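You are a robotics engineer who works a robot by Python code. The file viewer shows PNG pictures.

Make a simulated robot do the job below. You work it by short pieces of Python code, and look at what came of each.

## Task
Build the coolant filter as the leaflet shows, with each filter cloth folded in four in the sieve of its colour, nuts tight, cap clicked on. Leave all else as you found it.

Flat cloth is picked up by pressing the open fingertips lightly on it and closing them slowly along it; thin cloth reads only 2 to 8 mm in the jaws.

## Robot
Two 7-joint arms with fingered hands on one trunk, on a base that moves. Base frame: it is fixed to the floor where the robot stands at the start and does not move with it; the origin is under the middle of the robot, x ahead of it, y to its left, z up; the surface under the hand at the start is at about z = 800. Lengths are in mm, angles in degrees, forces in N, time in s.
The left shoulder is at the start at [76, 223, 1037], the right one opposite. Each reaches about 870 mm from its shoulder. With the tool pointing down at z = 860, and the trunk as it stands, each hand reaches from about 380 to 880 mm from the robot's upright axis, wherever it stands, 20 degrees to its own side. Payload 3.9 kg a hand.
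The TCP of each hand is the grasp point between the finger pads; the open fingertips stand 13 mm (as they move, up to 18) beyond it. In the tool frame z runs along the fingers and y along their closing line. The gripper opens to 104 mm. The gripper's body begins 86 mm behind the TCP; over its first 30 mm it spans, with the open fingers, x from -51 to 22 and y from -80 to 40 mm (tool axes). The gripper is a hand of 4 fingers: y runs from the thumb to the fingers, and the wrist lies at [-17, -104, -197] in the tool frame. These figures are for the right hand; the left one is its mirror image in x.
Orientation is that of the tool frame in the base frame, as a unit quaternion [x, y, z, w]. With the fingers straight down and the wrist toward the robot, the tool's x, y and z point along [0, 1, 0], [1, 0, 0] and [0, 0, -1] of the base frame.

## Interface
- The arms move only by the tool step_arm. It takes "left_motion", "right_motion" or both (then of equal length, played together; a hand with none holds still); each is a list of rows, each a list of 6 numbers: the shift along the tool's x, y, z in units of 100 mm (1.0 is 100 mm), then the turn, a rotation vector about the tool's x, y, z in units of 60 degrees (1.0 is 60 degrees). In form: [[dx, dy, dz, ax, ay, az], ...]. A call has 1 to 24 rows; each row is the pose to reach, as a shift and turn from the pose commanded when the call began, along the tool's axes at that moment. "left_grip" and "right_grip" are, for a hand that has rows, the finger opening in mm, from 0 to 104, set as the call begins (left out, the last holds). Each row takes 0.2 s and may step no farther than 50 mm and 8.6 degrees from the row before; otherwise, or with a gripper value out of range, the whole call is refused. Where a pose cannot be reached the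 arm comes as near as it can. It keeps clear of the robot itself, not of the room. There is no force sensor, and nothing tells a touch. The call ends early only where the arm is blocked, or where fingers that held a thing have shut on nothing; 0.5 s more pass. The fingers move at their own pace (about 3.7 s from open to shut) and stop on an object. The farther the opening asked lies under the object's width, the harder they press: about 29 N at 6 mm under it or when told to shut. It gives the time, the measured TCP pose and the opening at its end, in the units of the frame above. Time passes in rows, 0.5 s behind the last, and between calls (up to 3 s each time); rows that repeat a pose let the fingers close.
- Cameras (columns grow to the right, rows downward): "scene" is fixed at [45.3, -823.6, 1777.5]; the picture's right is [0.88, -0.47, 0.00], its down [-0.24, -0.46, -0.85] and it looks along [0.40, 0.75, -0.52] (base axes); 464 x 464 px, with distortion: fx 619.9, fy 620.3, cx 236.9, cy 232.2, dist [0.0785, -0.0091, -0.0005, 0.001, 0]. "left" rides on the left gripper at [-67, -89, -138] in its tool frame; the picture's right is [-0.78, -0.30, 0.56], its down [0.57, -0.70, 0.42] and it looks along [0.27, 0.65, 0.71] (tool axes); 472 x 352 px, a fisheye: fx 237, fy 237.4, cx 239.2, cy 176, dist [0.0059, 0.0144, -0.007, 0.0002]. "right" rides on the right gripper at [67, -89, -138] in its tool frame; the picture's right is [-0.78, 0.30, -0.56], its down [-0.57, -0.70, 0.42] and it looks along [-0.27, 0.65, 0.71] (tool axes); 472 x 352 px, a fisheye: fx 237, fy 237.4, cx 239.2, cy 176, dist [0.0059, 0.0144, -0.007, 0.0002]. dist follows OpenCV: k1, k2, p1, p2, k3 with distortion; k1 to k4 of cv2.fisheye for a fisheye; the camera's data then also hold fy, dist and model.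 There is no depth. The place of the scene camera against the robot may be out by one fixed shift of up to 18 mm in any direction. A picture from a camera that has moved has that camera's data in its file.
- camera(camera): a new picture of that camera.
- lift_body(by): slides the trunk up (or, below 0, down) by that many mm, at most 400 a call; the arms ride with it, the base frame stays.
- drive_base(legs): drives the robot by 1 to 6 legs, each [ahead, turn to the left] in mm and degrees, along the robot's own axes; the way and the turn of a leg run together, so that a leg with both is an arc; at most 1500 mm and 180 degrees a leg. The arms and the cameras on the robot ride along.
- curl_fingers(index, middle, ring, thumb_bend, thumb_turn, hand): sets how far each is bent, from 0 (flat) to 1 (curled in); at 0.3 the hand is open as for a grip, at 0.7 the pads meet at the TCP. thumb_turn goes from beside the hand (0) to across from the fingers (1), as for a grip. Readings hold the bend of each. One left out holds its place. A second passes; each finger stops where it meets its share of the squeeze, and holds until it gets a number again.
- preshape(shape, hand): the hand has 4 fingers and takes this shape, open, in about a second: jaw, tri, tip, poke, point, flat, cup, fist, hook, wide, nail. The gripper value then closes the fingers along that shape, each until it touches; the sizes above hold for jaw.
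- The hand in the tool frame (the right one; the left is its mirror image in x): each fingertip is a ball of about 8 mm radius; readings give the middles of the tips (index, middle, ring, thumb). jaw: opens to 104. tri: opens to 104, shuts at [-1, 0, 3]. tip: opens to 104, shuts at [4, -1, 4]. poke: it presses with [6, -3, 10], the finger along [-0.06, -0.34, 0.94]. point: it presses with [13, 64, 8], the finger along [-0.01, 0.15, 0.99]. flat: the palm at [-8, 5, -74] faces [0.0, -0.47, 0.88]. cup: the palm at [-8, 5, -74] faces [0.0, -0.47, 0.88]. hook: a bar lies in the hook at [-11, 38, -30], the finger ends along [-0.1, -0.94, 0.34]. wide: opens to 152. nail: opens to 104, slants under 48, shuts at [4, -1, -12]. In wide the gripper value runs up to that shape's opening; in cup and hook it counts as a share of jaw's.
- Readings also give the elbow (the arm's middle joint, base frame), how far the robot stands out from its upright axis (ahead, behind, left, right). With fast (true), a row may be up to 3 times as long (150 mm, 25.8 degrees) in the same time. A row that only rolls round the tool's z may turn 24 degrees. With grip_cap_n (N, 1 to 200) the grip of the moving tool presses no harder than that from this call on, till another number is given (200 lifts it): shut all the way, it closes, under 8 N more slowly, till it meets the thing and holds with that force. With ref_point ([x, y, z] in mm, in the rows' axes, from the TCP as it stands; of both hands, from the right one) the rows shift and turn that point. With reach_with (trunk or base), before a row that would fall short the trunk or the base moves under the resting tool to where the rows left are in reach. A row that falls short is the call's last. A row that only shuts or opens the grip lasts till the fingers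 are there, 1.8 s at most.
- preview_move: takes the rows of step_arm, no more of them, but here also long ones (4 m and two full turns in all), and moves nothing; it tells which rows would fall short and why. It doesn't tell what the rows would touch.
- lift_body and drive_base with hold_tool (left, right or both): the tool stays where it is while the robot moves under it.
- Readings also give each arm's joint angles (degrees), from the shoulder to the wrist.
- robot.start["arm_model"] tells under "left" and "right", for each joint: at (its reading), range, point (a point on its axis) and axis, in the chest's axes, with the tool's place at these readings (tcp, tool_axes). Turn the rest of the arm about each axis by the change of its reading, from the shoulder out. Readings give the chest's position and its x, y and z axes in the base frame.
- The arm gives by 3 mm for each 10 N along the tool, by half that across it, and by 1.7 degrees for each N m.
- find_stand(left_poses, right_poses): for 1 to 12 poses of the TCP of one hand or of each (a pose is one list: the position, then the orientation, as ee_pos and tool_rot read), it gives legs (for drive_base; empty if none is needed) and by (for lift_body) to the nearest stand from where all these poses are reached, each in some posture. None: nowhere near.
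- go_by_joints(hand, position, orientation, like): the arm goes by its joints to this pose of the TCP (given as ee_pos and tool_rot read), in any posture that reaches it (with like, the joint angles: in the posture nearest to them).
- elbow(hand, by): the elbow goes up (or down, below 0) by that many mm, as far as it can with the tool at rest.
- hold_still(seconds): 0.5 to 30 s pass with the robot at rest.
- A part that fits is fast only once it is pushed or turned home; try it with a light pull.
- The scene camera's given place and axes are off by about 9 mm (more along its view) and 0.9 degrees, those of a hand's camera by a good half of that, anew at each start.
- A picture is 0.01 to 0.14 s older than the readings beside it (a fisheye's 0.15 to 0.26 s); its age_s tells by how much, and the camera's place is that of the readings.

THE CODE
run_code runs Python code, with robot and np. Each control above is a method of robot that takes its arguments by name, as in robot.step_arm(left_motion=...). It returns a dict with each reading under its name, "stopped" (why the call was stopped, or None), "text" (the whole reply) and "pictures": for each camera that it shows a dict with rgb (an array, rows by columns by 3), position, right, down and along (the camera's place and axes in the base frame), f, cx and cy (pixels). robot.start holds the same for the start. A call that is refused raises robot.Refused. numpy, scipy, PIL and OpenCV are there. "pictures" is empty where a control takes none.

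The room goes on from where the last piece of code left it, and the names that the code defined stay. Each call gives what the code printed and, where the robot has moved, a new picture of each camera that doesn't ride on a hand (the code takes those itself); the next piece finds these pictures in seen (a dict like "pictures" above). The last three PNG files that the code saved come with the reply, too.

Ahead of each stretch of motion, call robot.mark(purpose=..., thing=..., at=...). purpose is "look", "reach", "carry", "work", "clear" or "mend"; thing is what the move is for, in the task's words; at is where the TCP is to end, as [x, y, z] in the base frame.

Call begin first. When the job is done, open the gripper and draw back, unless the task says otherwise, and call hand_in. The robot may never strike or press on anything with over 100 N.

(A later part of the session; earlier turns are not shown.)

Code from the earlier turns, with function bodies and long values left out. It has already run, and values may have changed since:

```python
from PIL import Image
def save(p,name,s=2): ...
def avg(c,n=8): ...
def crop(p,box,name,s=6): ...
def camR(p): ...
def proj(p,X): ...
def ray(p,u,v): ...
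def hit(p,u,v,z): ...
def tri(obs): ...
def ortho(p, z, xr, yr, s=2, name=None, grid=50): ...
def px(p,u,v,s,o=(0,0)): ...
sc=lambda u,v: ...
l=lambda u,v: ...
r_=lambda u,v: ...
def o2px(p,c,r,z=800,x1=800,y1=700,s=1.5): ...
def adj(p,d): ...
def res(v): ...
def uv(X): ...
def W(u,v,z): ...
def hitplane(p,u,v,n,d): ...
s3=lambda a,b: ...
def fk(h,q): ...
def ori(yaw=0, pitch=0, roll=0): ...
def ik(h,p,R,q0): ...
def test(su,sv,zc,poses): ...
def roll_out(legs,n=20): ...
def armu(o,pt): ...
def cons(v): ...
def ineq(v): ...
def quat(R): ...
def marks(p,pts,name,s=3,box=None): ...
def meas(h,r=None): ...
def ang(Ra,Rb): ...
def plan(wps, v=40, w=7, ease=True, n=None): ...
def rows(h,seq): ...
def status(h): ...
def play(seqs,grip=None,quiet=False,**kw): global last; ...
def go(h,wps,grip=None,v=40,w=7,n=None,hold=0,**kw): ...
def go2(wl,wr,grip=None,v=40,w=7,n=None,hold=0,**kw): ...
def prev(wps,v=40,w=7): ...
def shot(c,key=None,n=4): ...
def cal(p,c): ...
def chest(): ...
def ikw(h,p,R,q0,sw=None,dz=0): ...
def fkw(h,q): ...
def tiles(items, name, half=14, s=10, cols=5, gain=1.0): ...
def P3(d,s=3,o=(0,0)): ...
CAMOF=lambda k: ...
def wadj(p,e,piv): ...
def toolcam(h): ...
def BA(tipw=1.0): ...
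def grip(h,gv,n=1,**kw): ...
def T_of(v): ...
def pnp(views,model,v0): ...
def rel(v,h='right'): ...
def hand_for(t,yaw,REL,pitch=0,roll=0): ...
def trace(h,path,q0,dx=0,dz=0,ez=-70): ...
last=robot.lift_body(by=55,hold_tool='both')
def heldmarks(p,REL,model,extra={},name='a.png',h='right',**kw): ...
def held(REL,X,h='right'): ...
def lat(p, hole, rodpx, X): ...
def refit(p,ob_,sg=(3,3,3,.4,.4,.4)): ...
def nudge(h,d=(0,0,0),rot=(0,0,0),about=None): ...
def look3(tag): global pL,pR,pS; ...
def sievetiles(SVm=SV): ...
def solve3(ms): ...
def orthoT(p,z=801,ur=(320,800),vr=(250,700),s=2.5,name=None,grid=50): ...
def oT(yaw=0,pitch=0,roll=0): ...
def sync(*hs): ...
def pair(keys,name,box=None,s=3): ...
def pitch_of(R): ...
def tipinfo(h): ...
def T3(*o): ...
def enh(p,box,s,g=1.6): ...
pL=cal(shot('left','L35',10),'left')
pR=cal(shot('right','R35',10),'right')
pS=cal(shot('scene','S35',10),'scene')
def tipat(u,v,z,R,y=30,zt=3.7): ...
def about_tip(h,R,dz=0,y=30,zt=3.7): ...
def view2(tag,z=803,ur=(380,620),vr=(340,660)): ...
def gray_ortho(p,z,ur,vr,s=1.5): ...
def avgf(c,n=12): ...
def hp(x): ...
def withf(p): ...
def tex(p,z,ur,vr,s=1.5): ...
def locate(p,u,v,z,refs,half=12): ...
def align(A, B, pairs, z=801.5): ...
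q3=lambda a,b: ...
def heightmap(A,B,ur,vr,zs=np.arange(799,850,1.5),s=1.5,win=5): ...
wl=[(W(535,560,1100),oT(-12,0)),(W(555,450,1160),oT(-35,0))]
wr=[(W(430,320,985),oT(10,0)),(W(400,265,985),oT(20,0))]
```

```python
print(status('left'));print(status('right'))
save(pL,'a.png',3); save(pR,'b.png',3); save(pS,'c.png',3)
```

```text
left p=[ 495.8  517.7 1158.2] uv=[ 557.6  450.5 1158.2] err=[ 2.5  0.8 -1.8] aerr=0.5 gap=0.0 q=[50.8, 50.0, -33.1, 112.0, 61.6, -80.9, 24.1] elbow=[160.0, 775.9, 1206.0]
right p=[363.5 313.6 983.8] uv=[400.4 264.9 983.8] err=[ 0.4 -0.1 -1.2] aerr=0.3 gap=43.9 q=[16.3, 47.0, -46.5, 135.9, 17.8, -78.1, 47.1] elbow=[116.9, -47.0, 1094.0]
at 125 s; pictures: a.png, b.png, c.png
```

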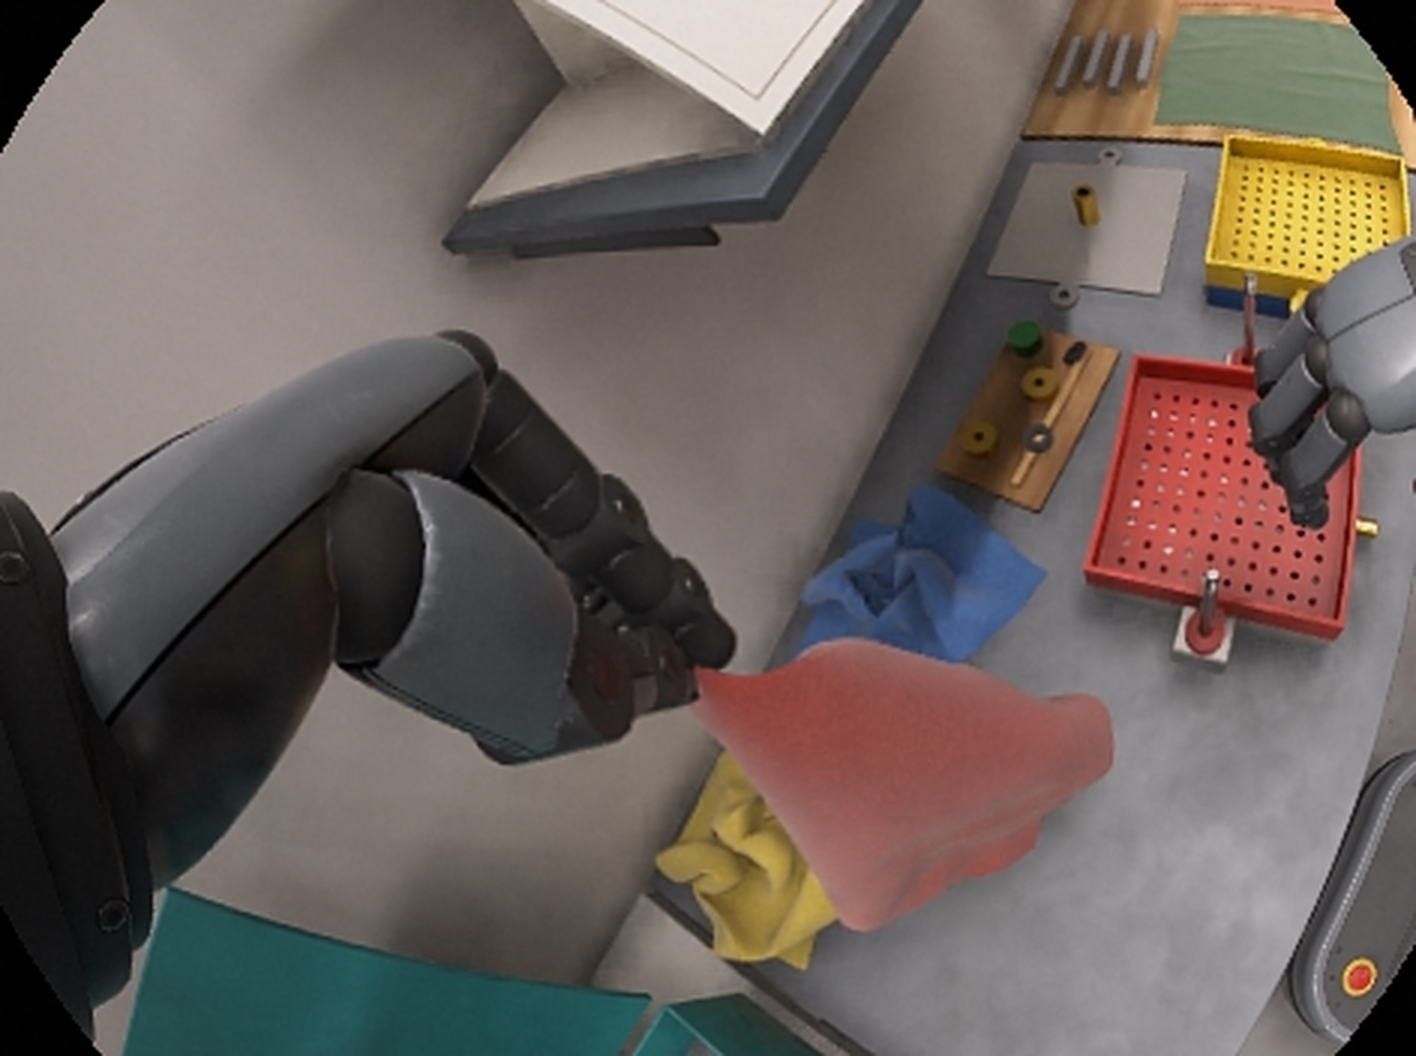

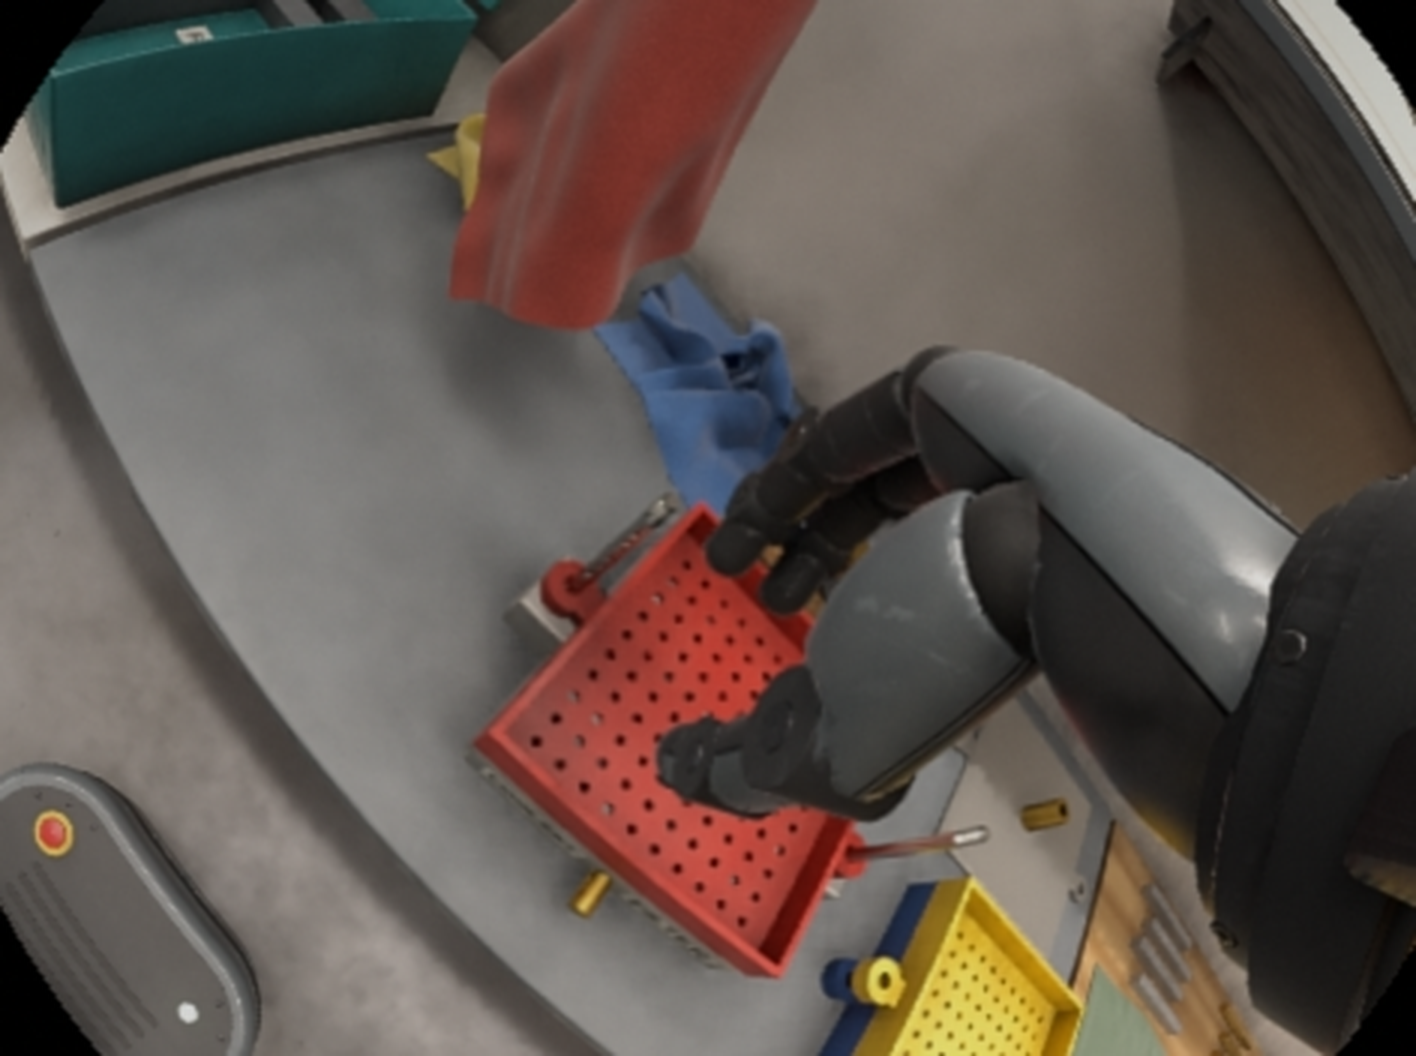

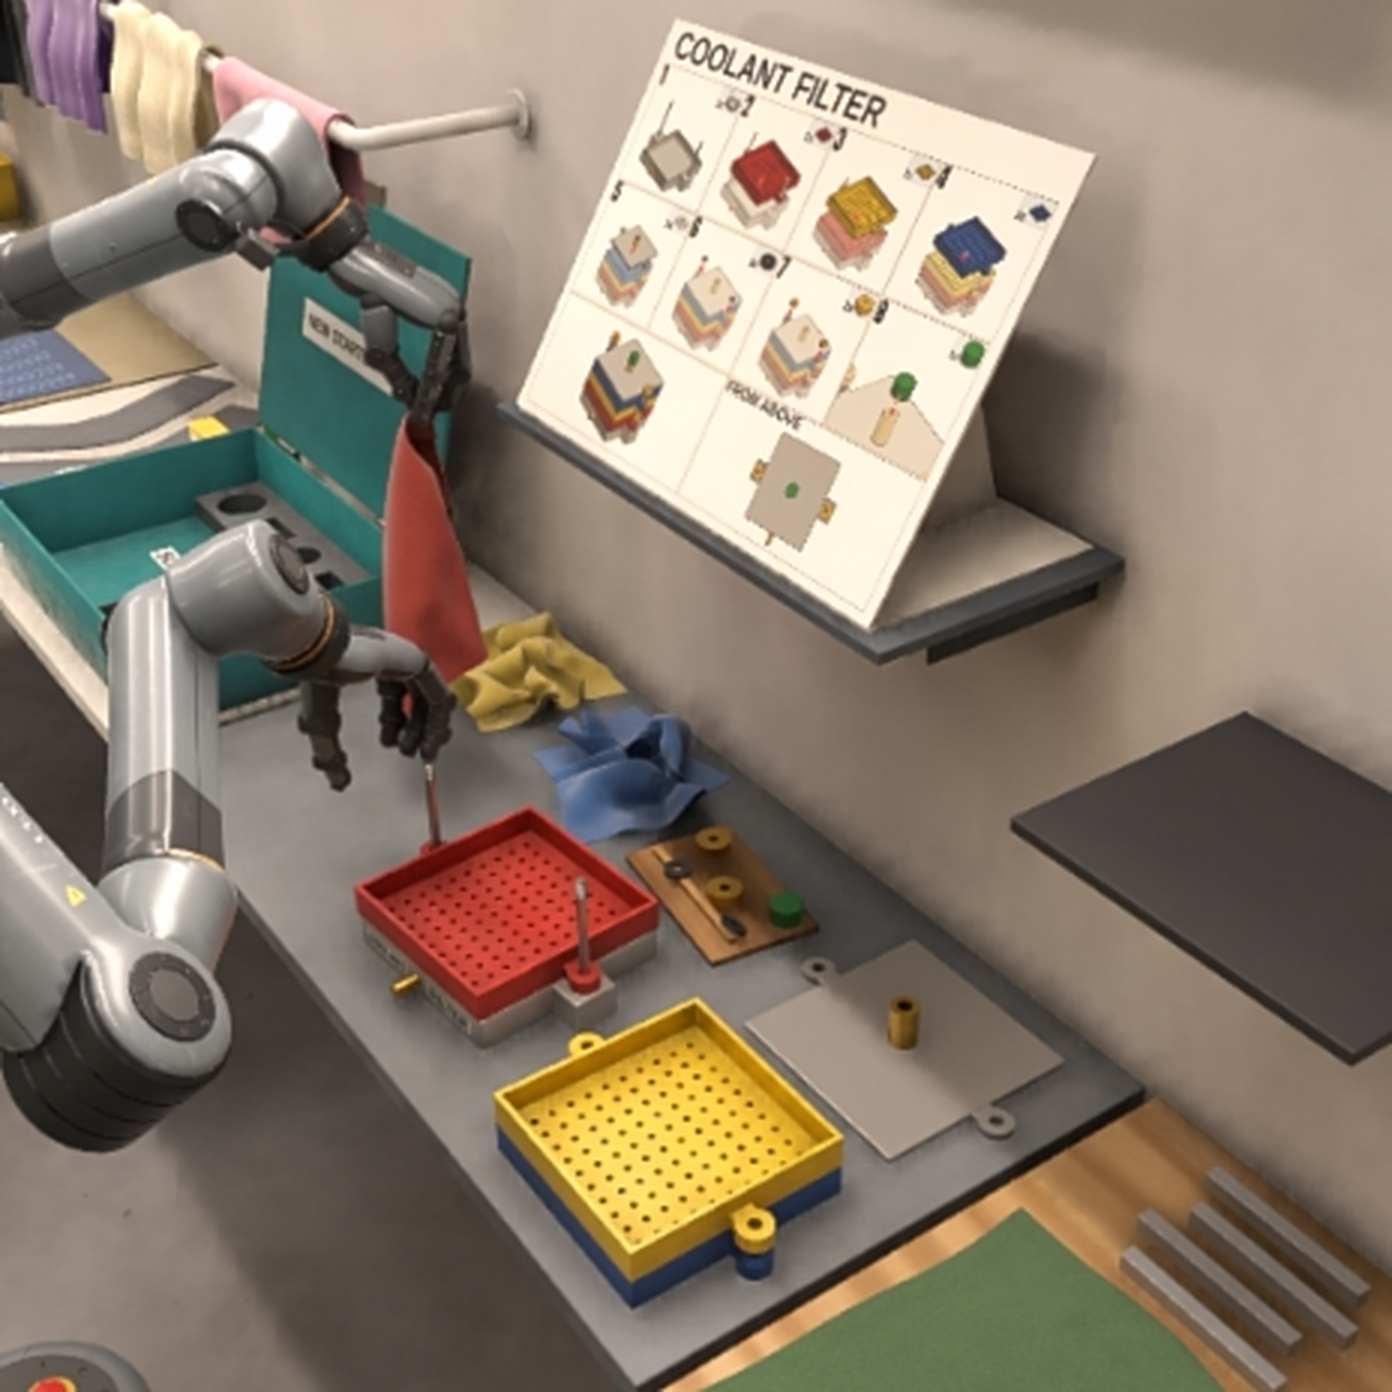

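```python
for nm in ['go','plan','play','grip']: pass
print('side corner',T3(px(pS,483,668,3),px(pR,692,247,3)))
print('side corner z-check',[uv(hit(pR,*px(pR,692,247,3)[1:],z)) for z in (860,880,900,920)])
print('tip',[uv(hit(pR,*px(pR,451,297,3)[1:],z)) for z in (805,820,840)])
print('left corner',[uv(hit(pR,*px(pR,492,75,3)[1:],z)) for z in (880,900,920,940,960)])
print('L',[uv(hit(pL,*px(pL,1035,848,3)[1:],z)) for z in (805,820,840)])
print('L2',[uv(hit(pL,*px(pL,1110,735,3)[1:],z)) for z in (820,840,860)])
print(T3(px(pR,451,297,3),px(pL,1035,848,3)),T3(px(pR,580,328,3),px(pL,1110,735,3)),T3(px(pR,492,75,3),px(pL,865,928,3)))
crop(pS,(100,125,190,260),'a.png',9)
print({k:last[k] for k in last if k not in('pictures','text')})
```

```text
side corner (array([570.9, 397. , 939.1]), array([3.2, 3.2]))
side corner z-check [array([701. , 443.7, 860. ]), array([669.5, 432.6, 880. ]), array([638. , 421.4, 900. ]), array([606.5, 410.3, 920. ])]
tip [array([548.3, 496.8, 805. ]), array([536. , 487.4, 820. ]), array([519.6, 474.8, 840. ])]
left corner [array([633.8, 619.4, 880. ]), array([605.3, 592.9, 900. ]), array([576.7, 566.4, 920. ]), array([548.2, 539.8, 940. ]), array([519.6, 513.3, 960. ])]
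L [array([517.6, 466.3, 805. ]), array([515.4, 465.6, 820. ]), array([512.4, 464.7, 840. ])]
L2 [array([502.9, 381.8, 820. ]), array([500.4, 384.5, 840. ]), array([498. , 387.2, 860. ])]
(array([509.4, 465.2, 853.6]), array([1.4, 1.4])) (array([493. , 391.6, 922.5]), array([4.6, 4.6])) (array([550.8, 537.8, 939.8]), array([3.3, 3.3]))
{'stopped': None, 'time_s': 121.8, 'left_ee_pos': [495.8, 517.7, 1158.2], 'left_tool_rot': [0.855, 0.518, -0.004, -0.002], 'left_finger_gap': 0.0, 'left_shape': 'jaw', 'left_bend': [0.71, 0.71, 0.72, 0.73, 1.0], 'left_fingertips': [[-6.3, -0.4, 2.9], [10.8, 5.3, 3.6], [28.8, 0.2, 2.1], [5.0, -3.0, 0.1]], 'left_joint angles': [50.8, 50.0, -33.1, 112.0, 61.6, -80.9, 24.1], 'left_elbow': [160.0, 775.9, 1206.0], 'right_ee_pos': [363.5, 313.6, 983.8], 'right_tool_rot': [0.523, 0.853, -0.001, 0.0], 'right_finger_gap': 43.9, 'right_shape': 'jaw', 'right_bend': [0.53, 0.53, 0.53, 0.54, 1.0], 'right_fingertips': [[9.1, 30.1, 4.0], [-11.5, 30.2, 4.0], [-32.3, 29.6, -0.1], [-0.5, -30.6, 2.6]], 'right_joint angles': [16.3, 47.0, -46.5, 135.9, 17.8, -78.1, 47.1], 'right_elbow': [116.9, -47.0, 1094.0], "left joints allow a turn about the tool's z of": [130.0, -180.0], "right joints allow a turn about the tool's z of": [50.0, -240.0], 'trunk travel left (down, up)': [-743.0, 197.0], 'robot x, y, heading': [-95.1, 350.8, 6.1], 'stands out': [660.0, 240.0, 480.0, 490.0], 'chest position': [-94.0, 348.6, 1290.5], 'chest axes': [[0.9946, 0.1042, -0.0001], [-0.1042, 0.9946, -0.0003], [0.0, 0.0003, 1.0]]}
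at 125 s; pictures: a.png
```

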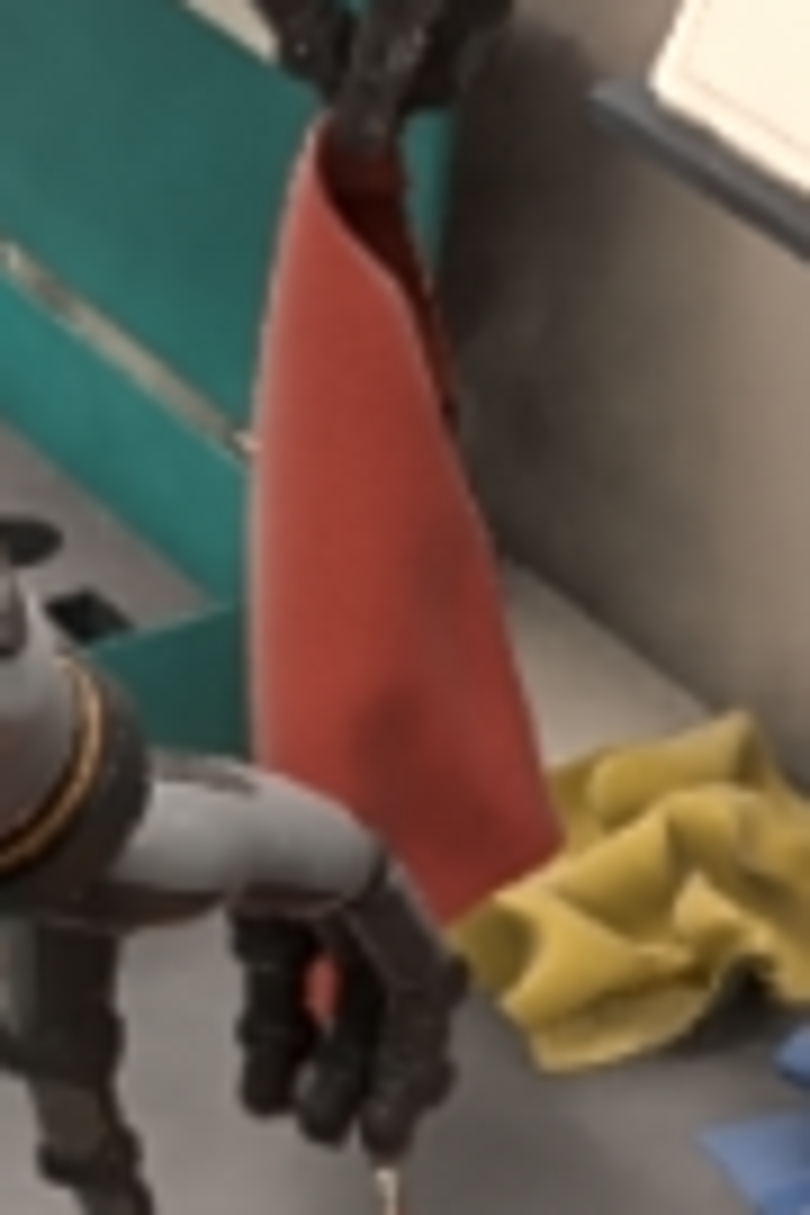

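```python
Lp=(W(480,520,1165),oT(-90))
Rg=oT(39,0,60); Cg=W(444,479,946)
Rp=(Cg-Rg[:,2]*55+np.array([0,0,15]),Rg)
print(uv(Rp[0]))
prev({'left':[Lp],'right':[Rp]})
prev({'right':[Rp,(Cg+Rg[:,2]*25+[0,0,25],Rg),(W(400,375,1060),oT(0,0,5))]})
marks(pL,{'c':W(571,397,939),'f':W(493,392,922),'t':W(509,465,854)},'a.png',3)
```

```text
[474.  442.  988.5]
10 rows; every row is in reach
left fingertips at the last pose, as now bent (base frame): [[405.0, 576.0, 1161.0], [424.0, 574.0, 1160.0], [441.0, 581.0, 1163.0], [417.0, 581.0, 1163.0]]
right fingertips at the last pose, as now bent (base frame): [[429.0, 525.0, 993.0], [437.0, 518.0, 975.0], [447.0, 509.0, 959.0], [391.0, 477.0, 986.0]]
23 rows; every row is in reach
right fingertips at the last pose, as now bent (base frame): [[378.0, 435.0, 1055.0], [381.0, 416.0, 1054.0], [384.0, 395.0, 1056.0], [319.0, 419.0, 1056.0]]
at 125 s; pictures: scene, a.png
```

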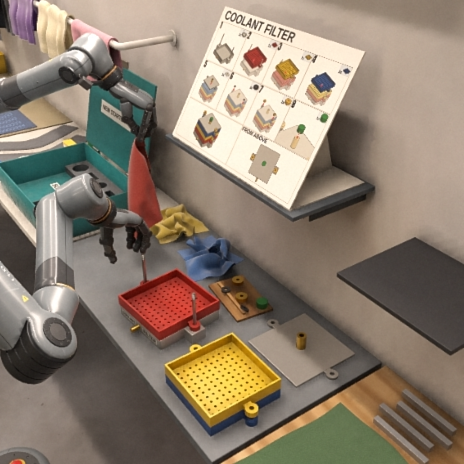

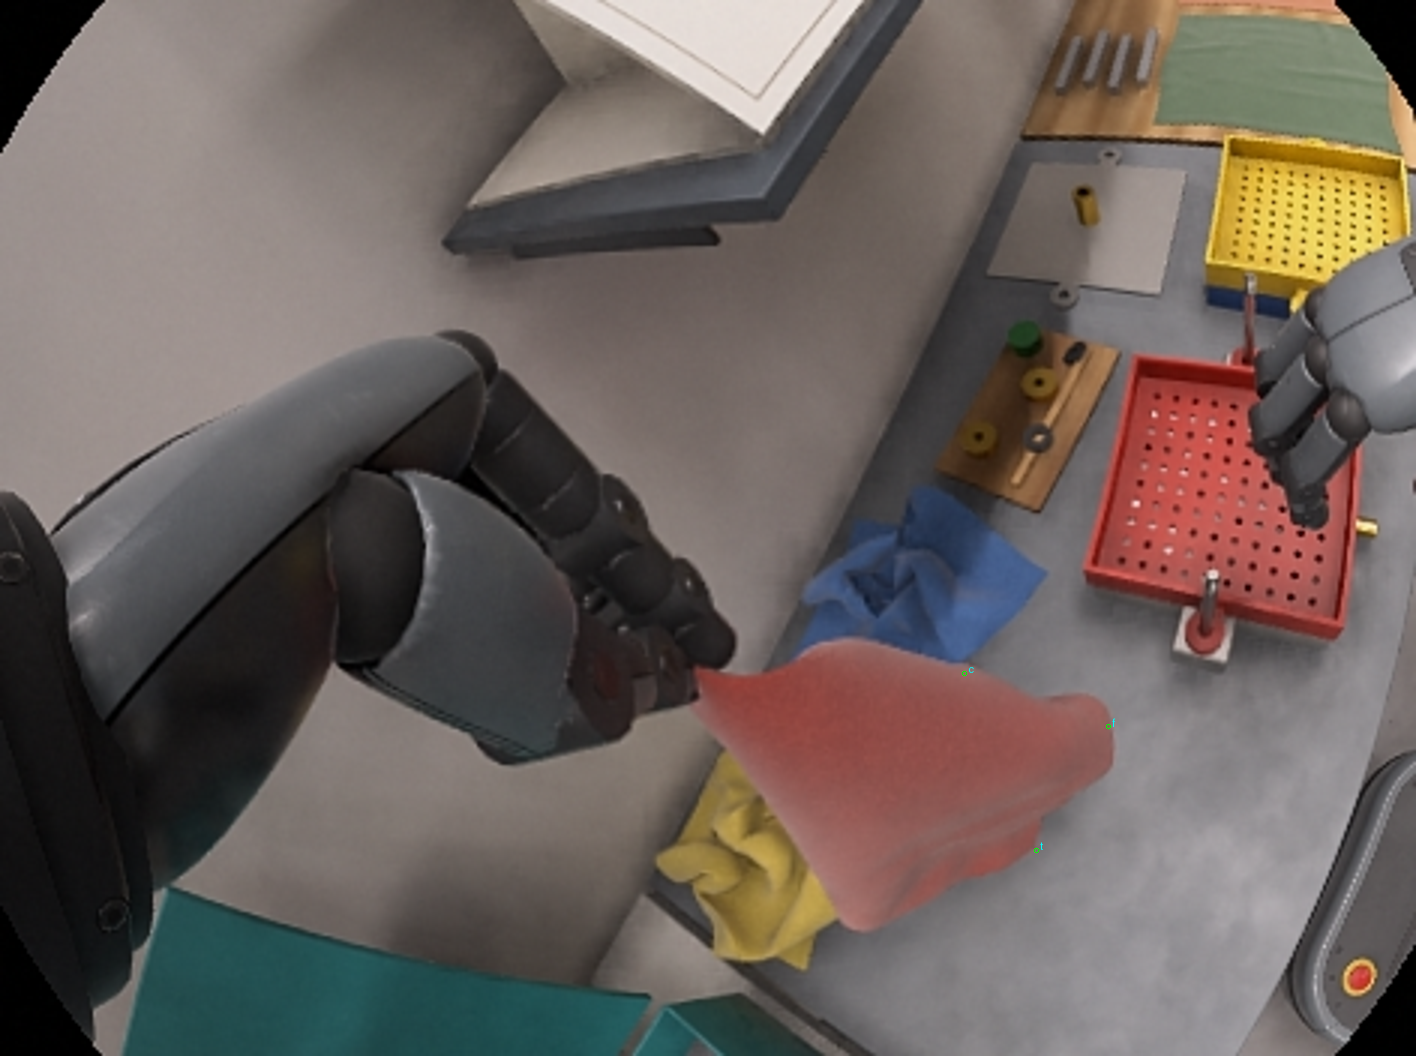

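```python
robot.mark(purpose='reach',thing='red filter cloth, second corner',at=[float(x) for x in Cg])
Rp=(Cg-Rg[:,2]*75+np.array([0,0,15]),Rg)
go2([Lp],[Rp],grip={'right':60},v=30,w=6,hold=2)
look3('47'); save(pL,'a.png',3); save(pR,'b.png',3); crop(pS,(40,100,240,300),'c.png',6)
```

```text
left p=[ 412.6  577.3 1163.3] uv=[ 482.6  520.2 1163.3] err=[ 2.6  0.5 -1.7] aerr=0.3 gap=0.0 q=[43.8, 56.5, -16.9, 108.3, 102.1, -93.3, -36.5] elbow=[123.1, 806.9, 1208.9]
right p=[427.  486.6 996.8] uv=[485.4 428.4 996.8] err=[ 0.5 -0.1 -1.7] aerr=0.5 gap=59.2 q=[33.1, 20.5, -30.4, 86.3, 89.5, -62.7, 11.5] elbow=[196.2, 85.9, 1075.9]
at 129 s; pictures: scene, a.png, b.png, c.png
```

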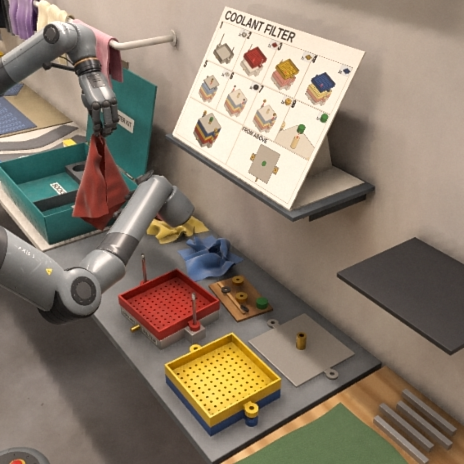

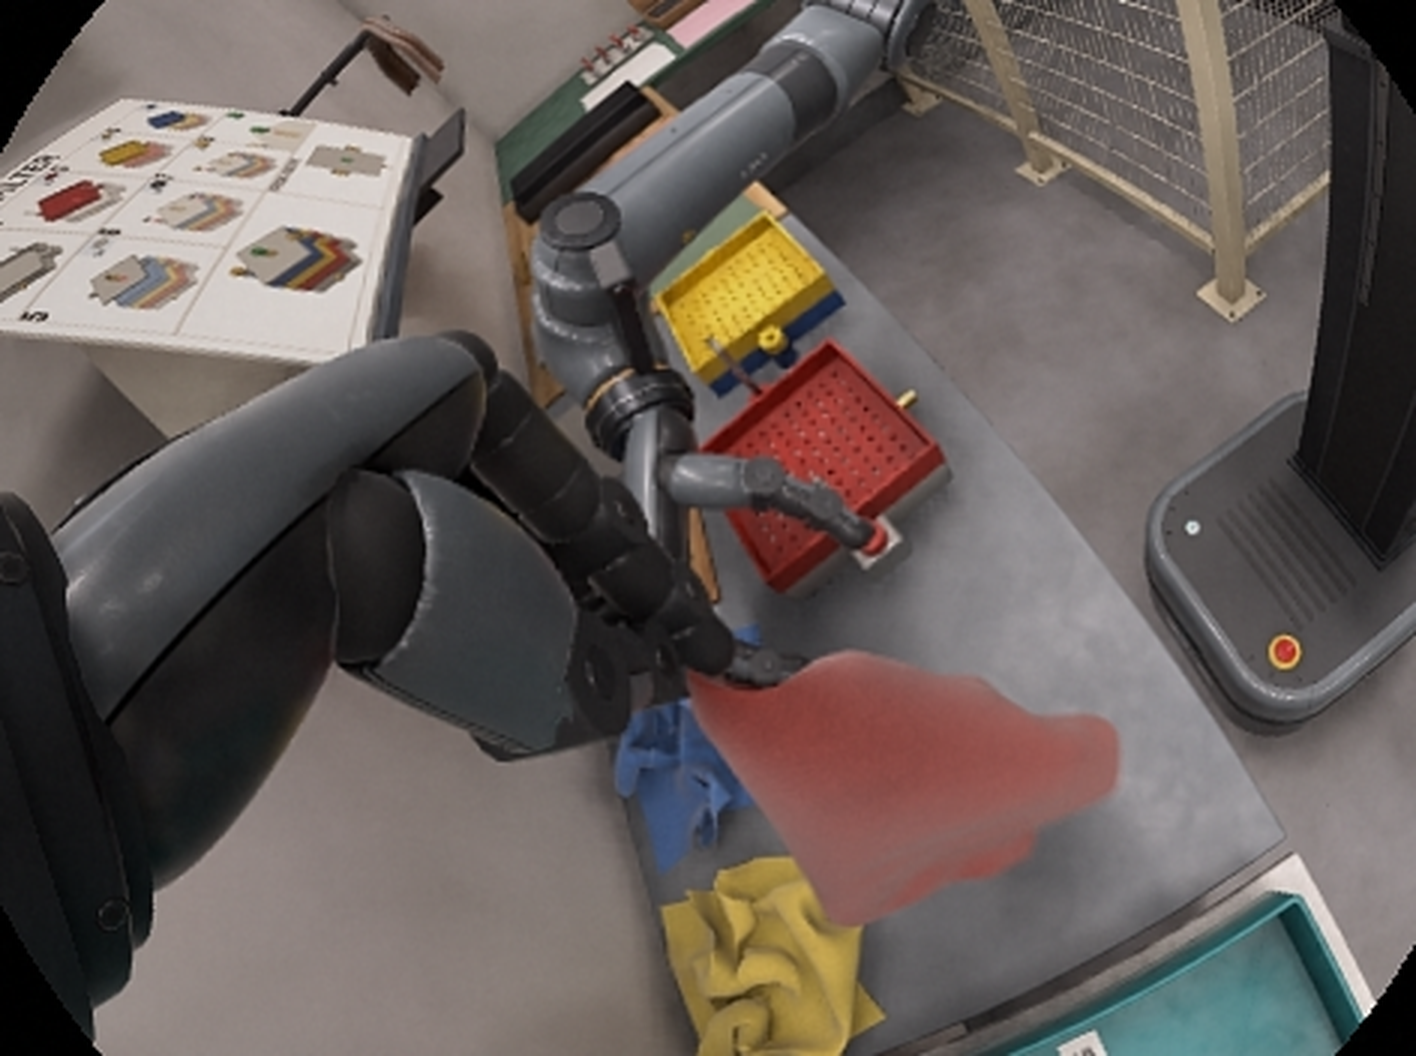

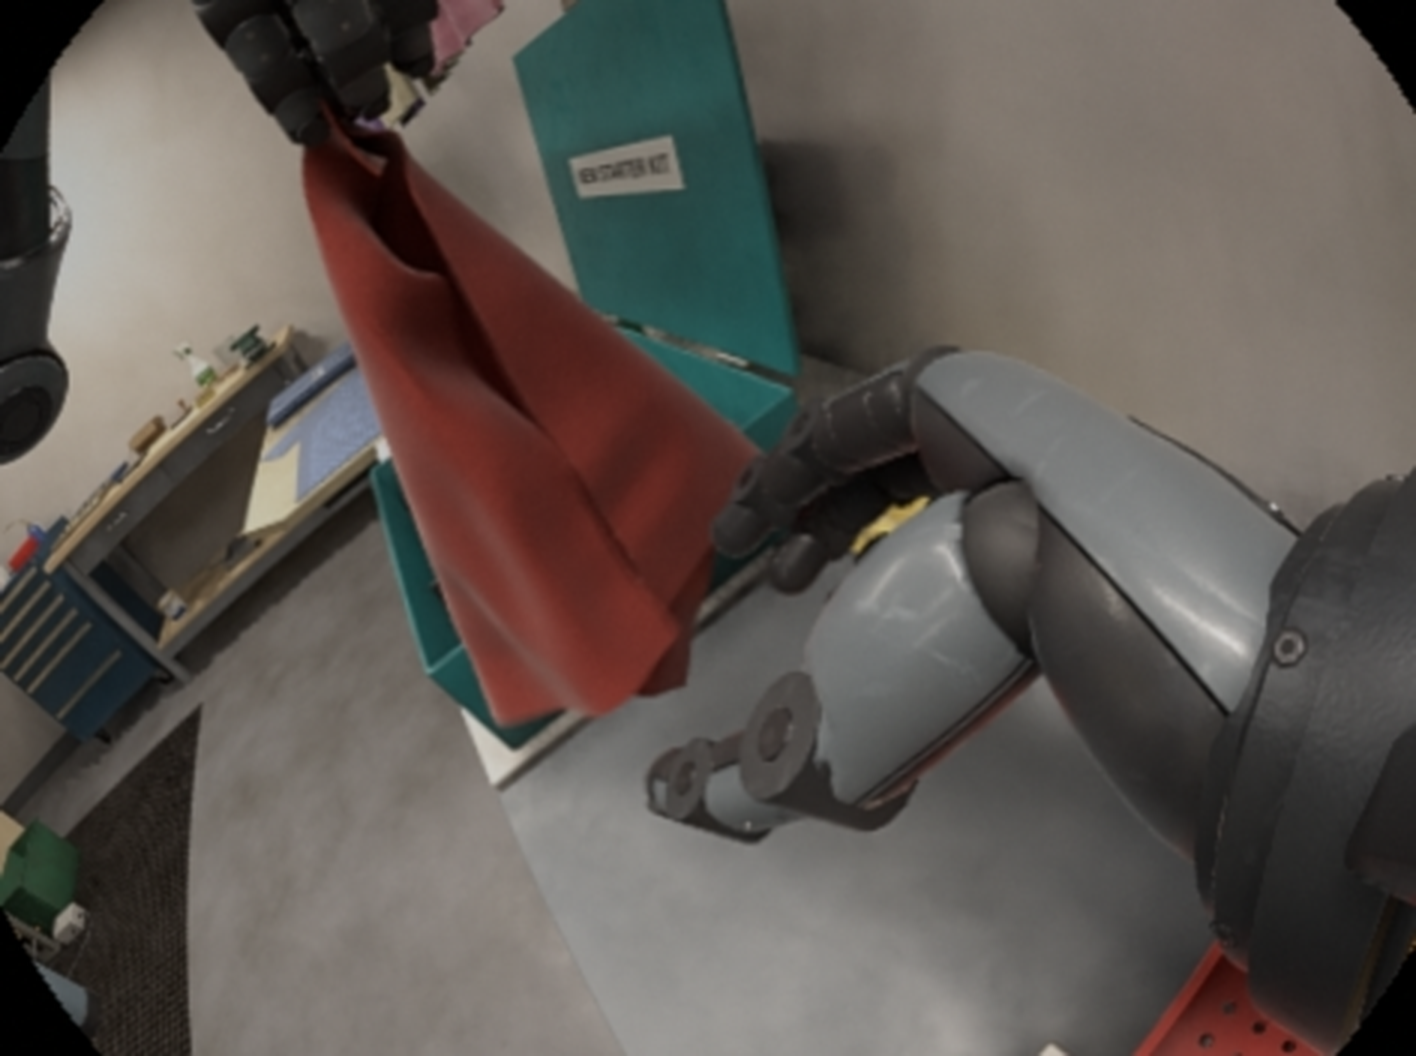

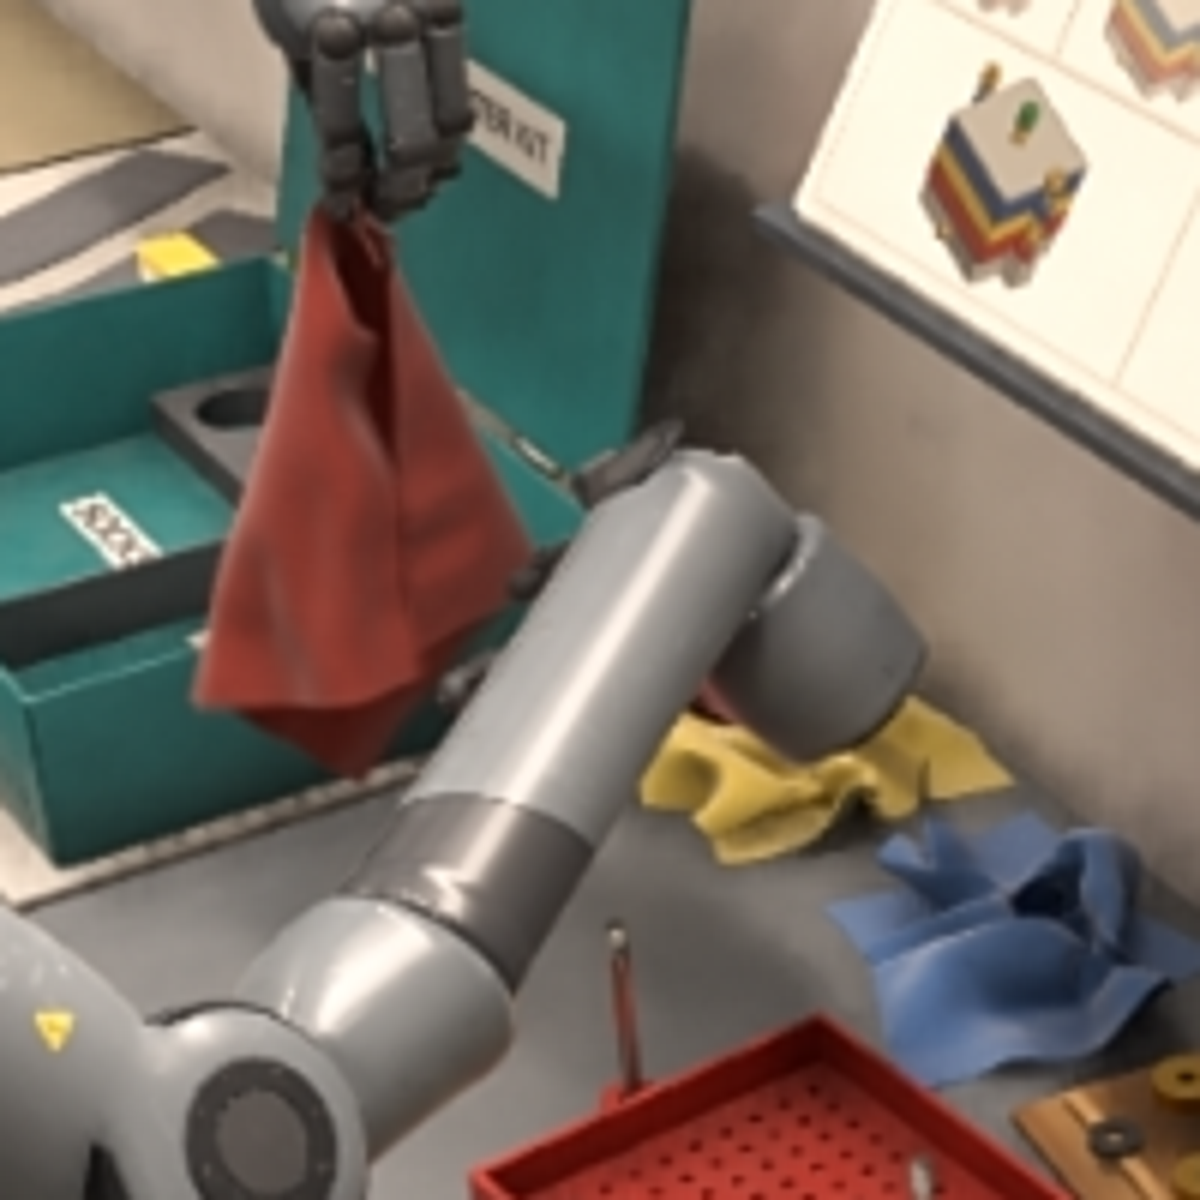

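```python
o=(40,100)
print('corner',T3(px(pR,680,627,3),px(pS,417,675,6,o)),T3(px(pR,680,627,3),px(pL,982,677,3)),T3(px(pR,680,627,3),px(pS,417,675,6,o),px(pL,982,677,3)))
print('tip',T3(px(pR,686,686,3),px(pS,358,777,6,o),px(pL,1030,852,3)))
print('fold',T3(px(pR,500,722,3),px(pS,195,703,6,o),px(pL,1115,745,3)))
print('mid',T3(px(pR,590,713,3),px(pS,330,708,6,o)),T3(px(pR,590,713,3),px(pL,1040,714,3)))
Image.fromarray(enh(pR,(120,100,280,260),7)).save('a.png'); Image.fromarray(enh(pS,(60,150,140,240),12)).save('b.png')
```

```text
corner (array([485.1, 520.2, 934.9]), array([1.5, 1.5])) (array([460.7, 488. , 960.1]), array([22.4, 22.4])) (array([463.6, 486.1, 959.3]), array([19.7,  6.4, 25.4]))
tip (array([471. , 565.4, 862.9]), array([4.7, 4.1, 1. ]))
fold (array([397.6, 549.3, 934. ]), array([3.7, 4.8, 2.1]))
mid (array([436.9, 503.5, 943.1]), array([0.6, 0.6])) (array([429.7, 514.3, 931.8]), array([5.9, 5.9]))
at 129 s; pictures: a.png, b.png
```

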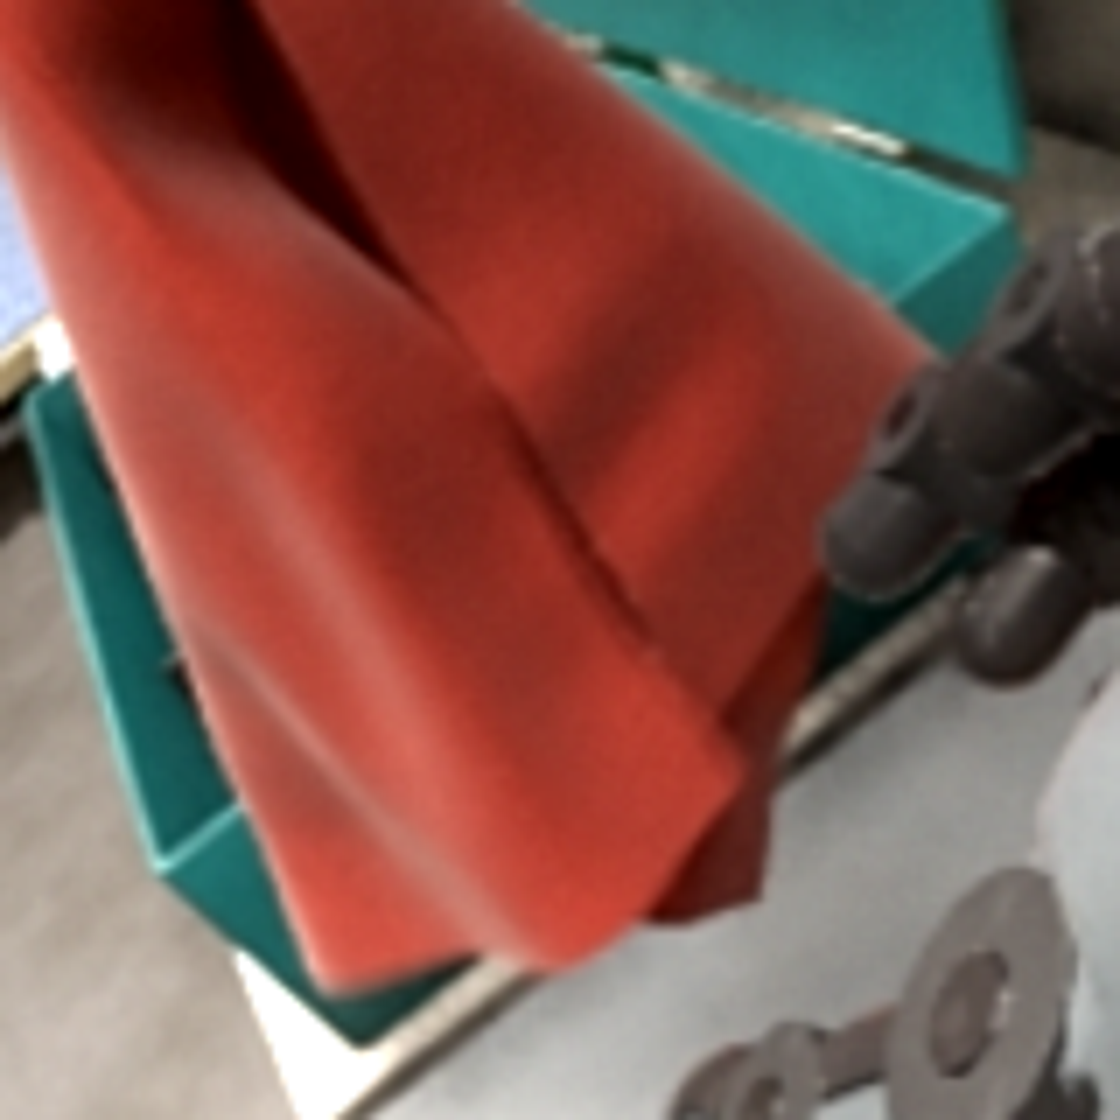

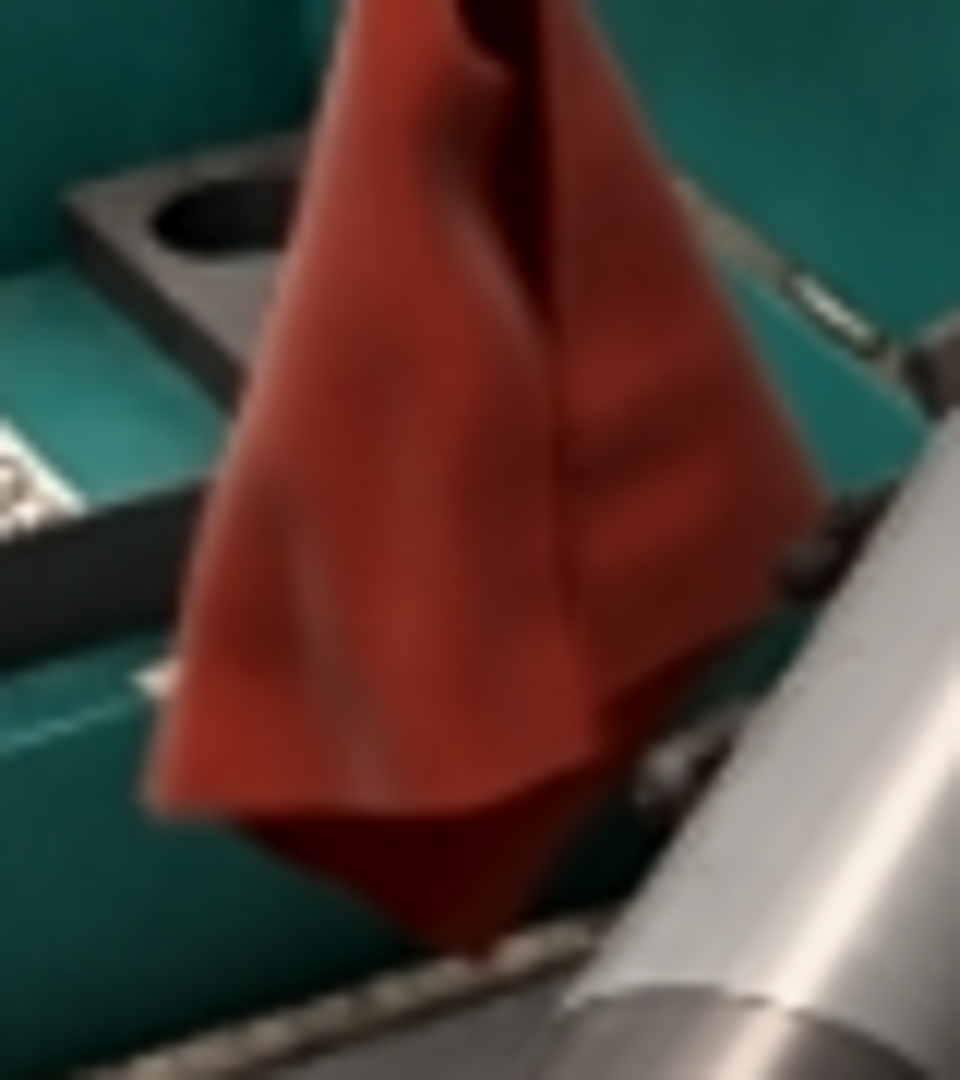

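```python
Rg=oT(50,0,70); Pg=W(462,519,957)
Lp=(W(480,520,1165),oT(-112))
Rp=(Pg-Rg[:,2]*62,Rg)
prev({'left':[Lp],'right':[Rp]}); prev({'right':[Rp,(Pg,Rg)]})
robot.mark(purpose='reach',thing='red filter cloth, second corner',at=[float(x) for x in Pg])
go2([Lp],[Rp],grip={'right':52},v=20,w=5,hold=2)
look3('48'); save(pL,'a.png',3); Image.fromarray(enh(pR,(80,20,330,290),5)).save('b.png'); crop(pS,(40,100,240,300),'c.png',6)
```

```text
5 rows; every row is in reach
left fingertips at the last pose, as now bent (base frame): [[406.0, 581.0, 1161.0], [421.0, 569.0, 1159.0], [440.0, 570.0, 1163.0], [417.0, 577.0, 1164.0]]
right fingertips at the last pose, as now bent (base frame): [[456.0, 576.0, 984.0], [462.0, 573.0, 965.0], [472.0, 567.0, 945.0], [419.0, 511.0, 976.0]]
5 rows; every row is in reach
right fingertips at the last pose, as now bent (base frame): [[407.0, 608.0, 963.0], [413.0, 605.0, 944.0], [423.0, 599.0, 924.0], [370.0, 542.0, 955.0]]
left p=[ 412.4  577.3 1163.6] uv=[ 482.4  520.2 1163.6] err=[ 2.4  0.5 -1.4] aerr=0.3 gap=0.0 q=[51.7, 54.1, -22.7, 98.5, 110.5, -102.7, -56.0] elbow=[150.8, 792.0, 1227.0]
right p=[442.2 541.9 976.7] uv=[507.5 481.3 976.7] err=[ 0.9 -0.1 -1.5] aerr=0.4 gap=52.0 q=[52.7, 3.9, -25.5, 41.5, 102.5, -75.2, -11.5] elbow=[247.9, 194.2, 1133.9]
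at 134 s; pictures: scene, a.png, b.png, c.png
```

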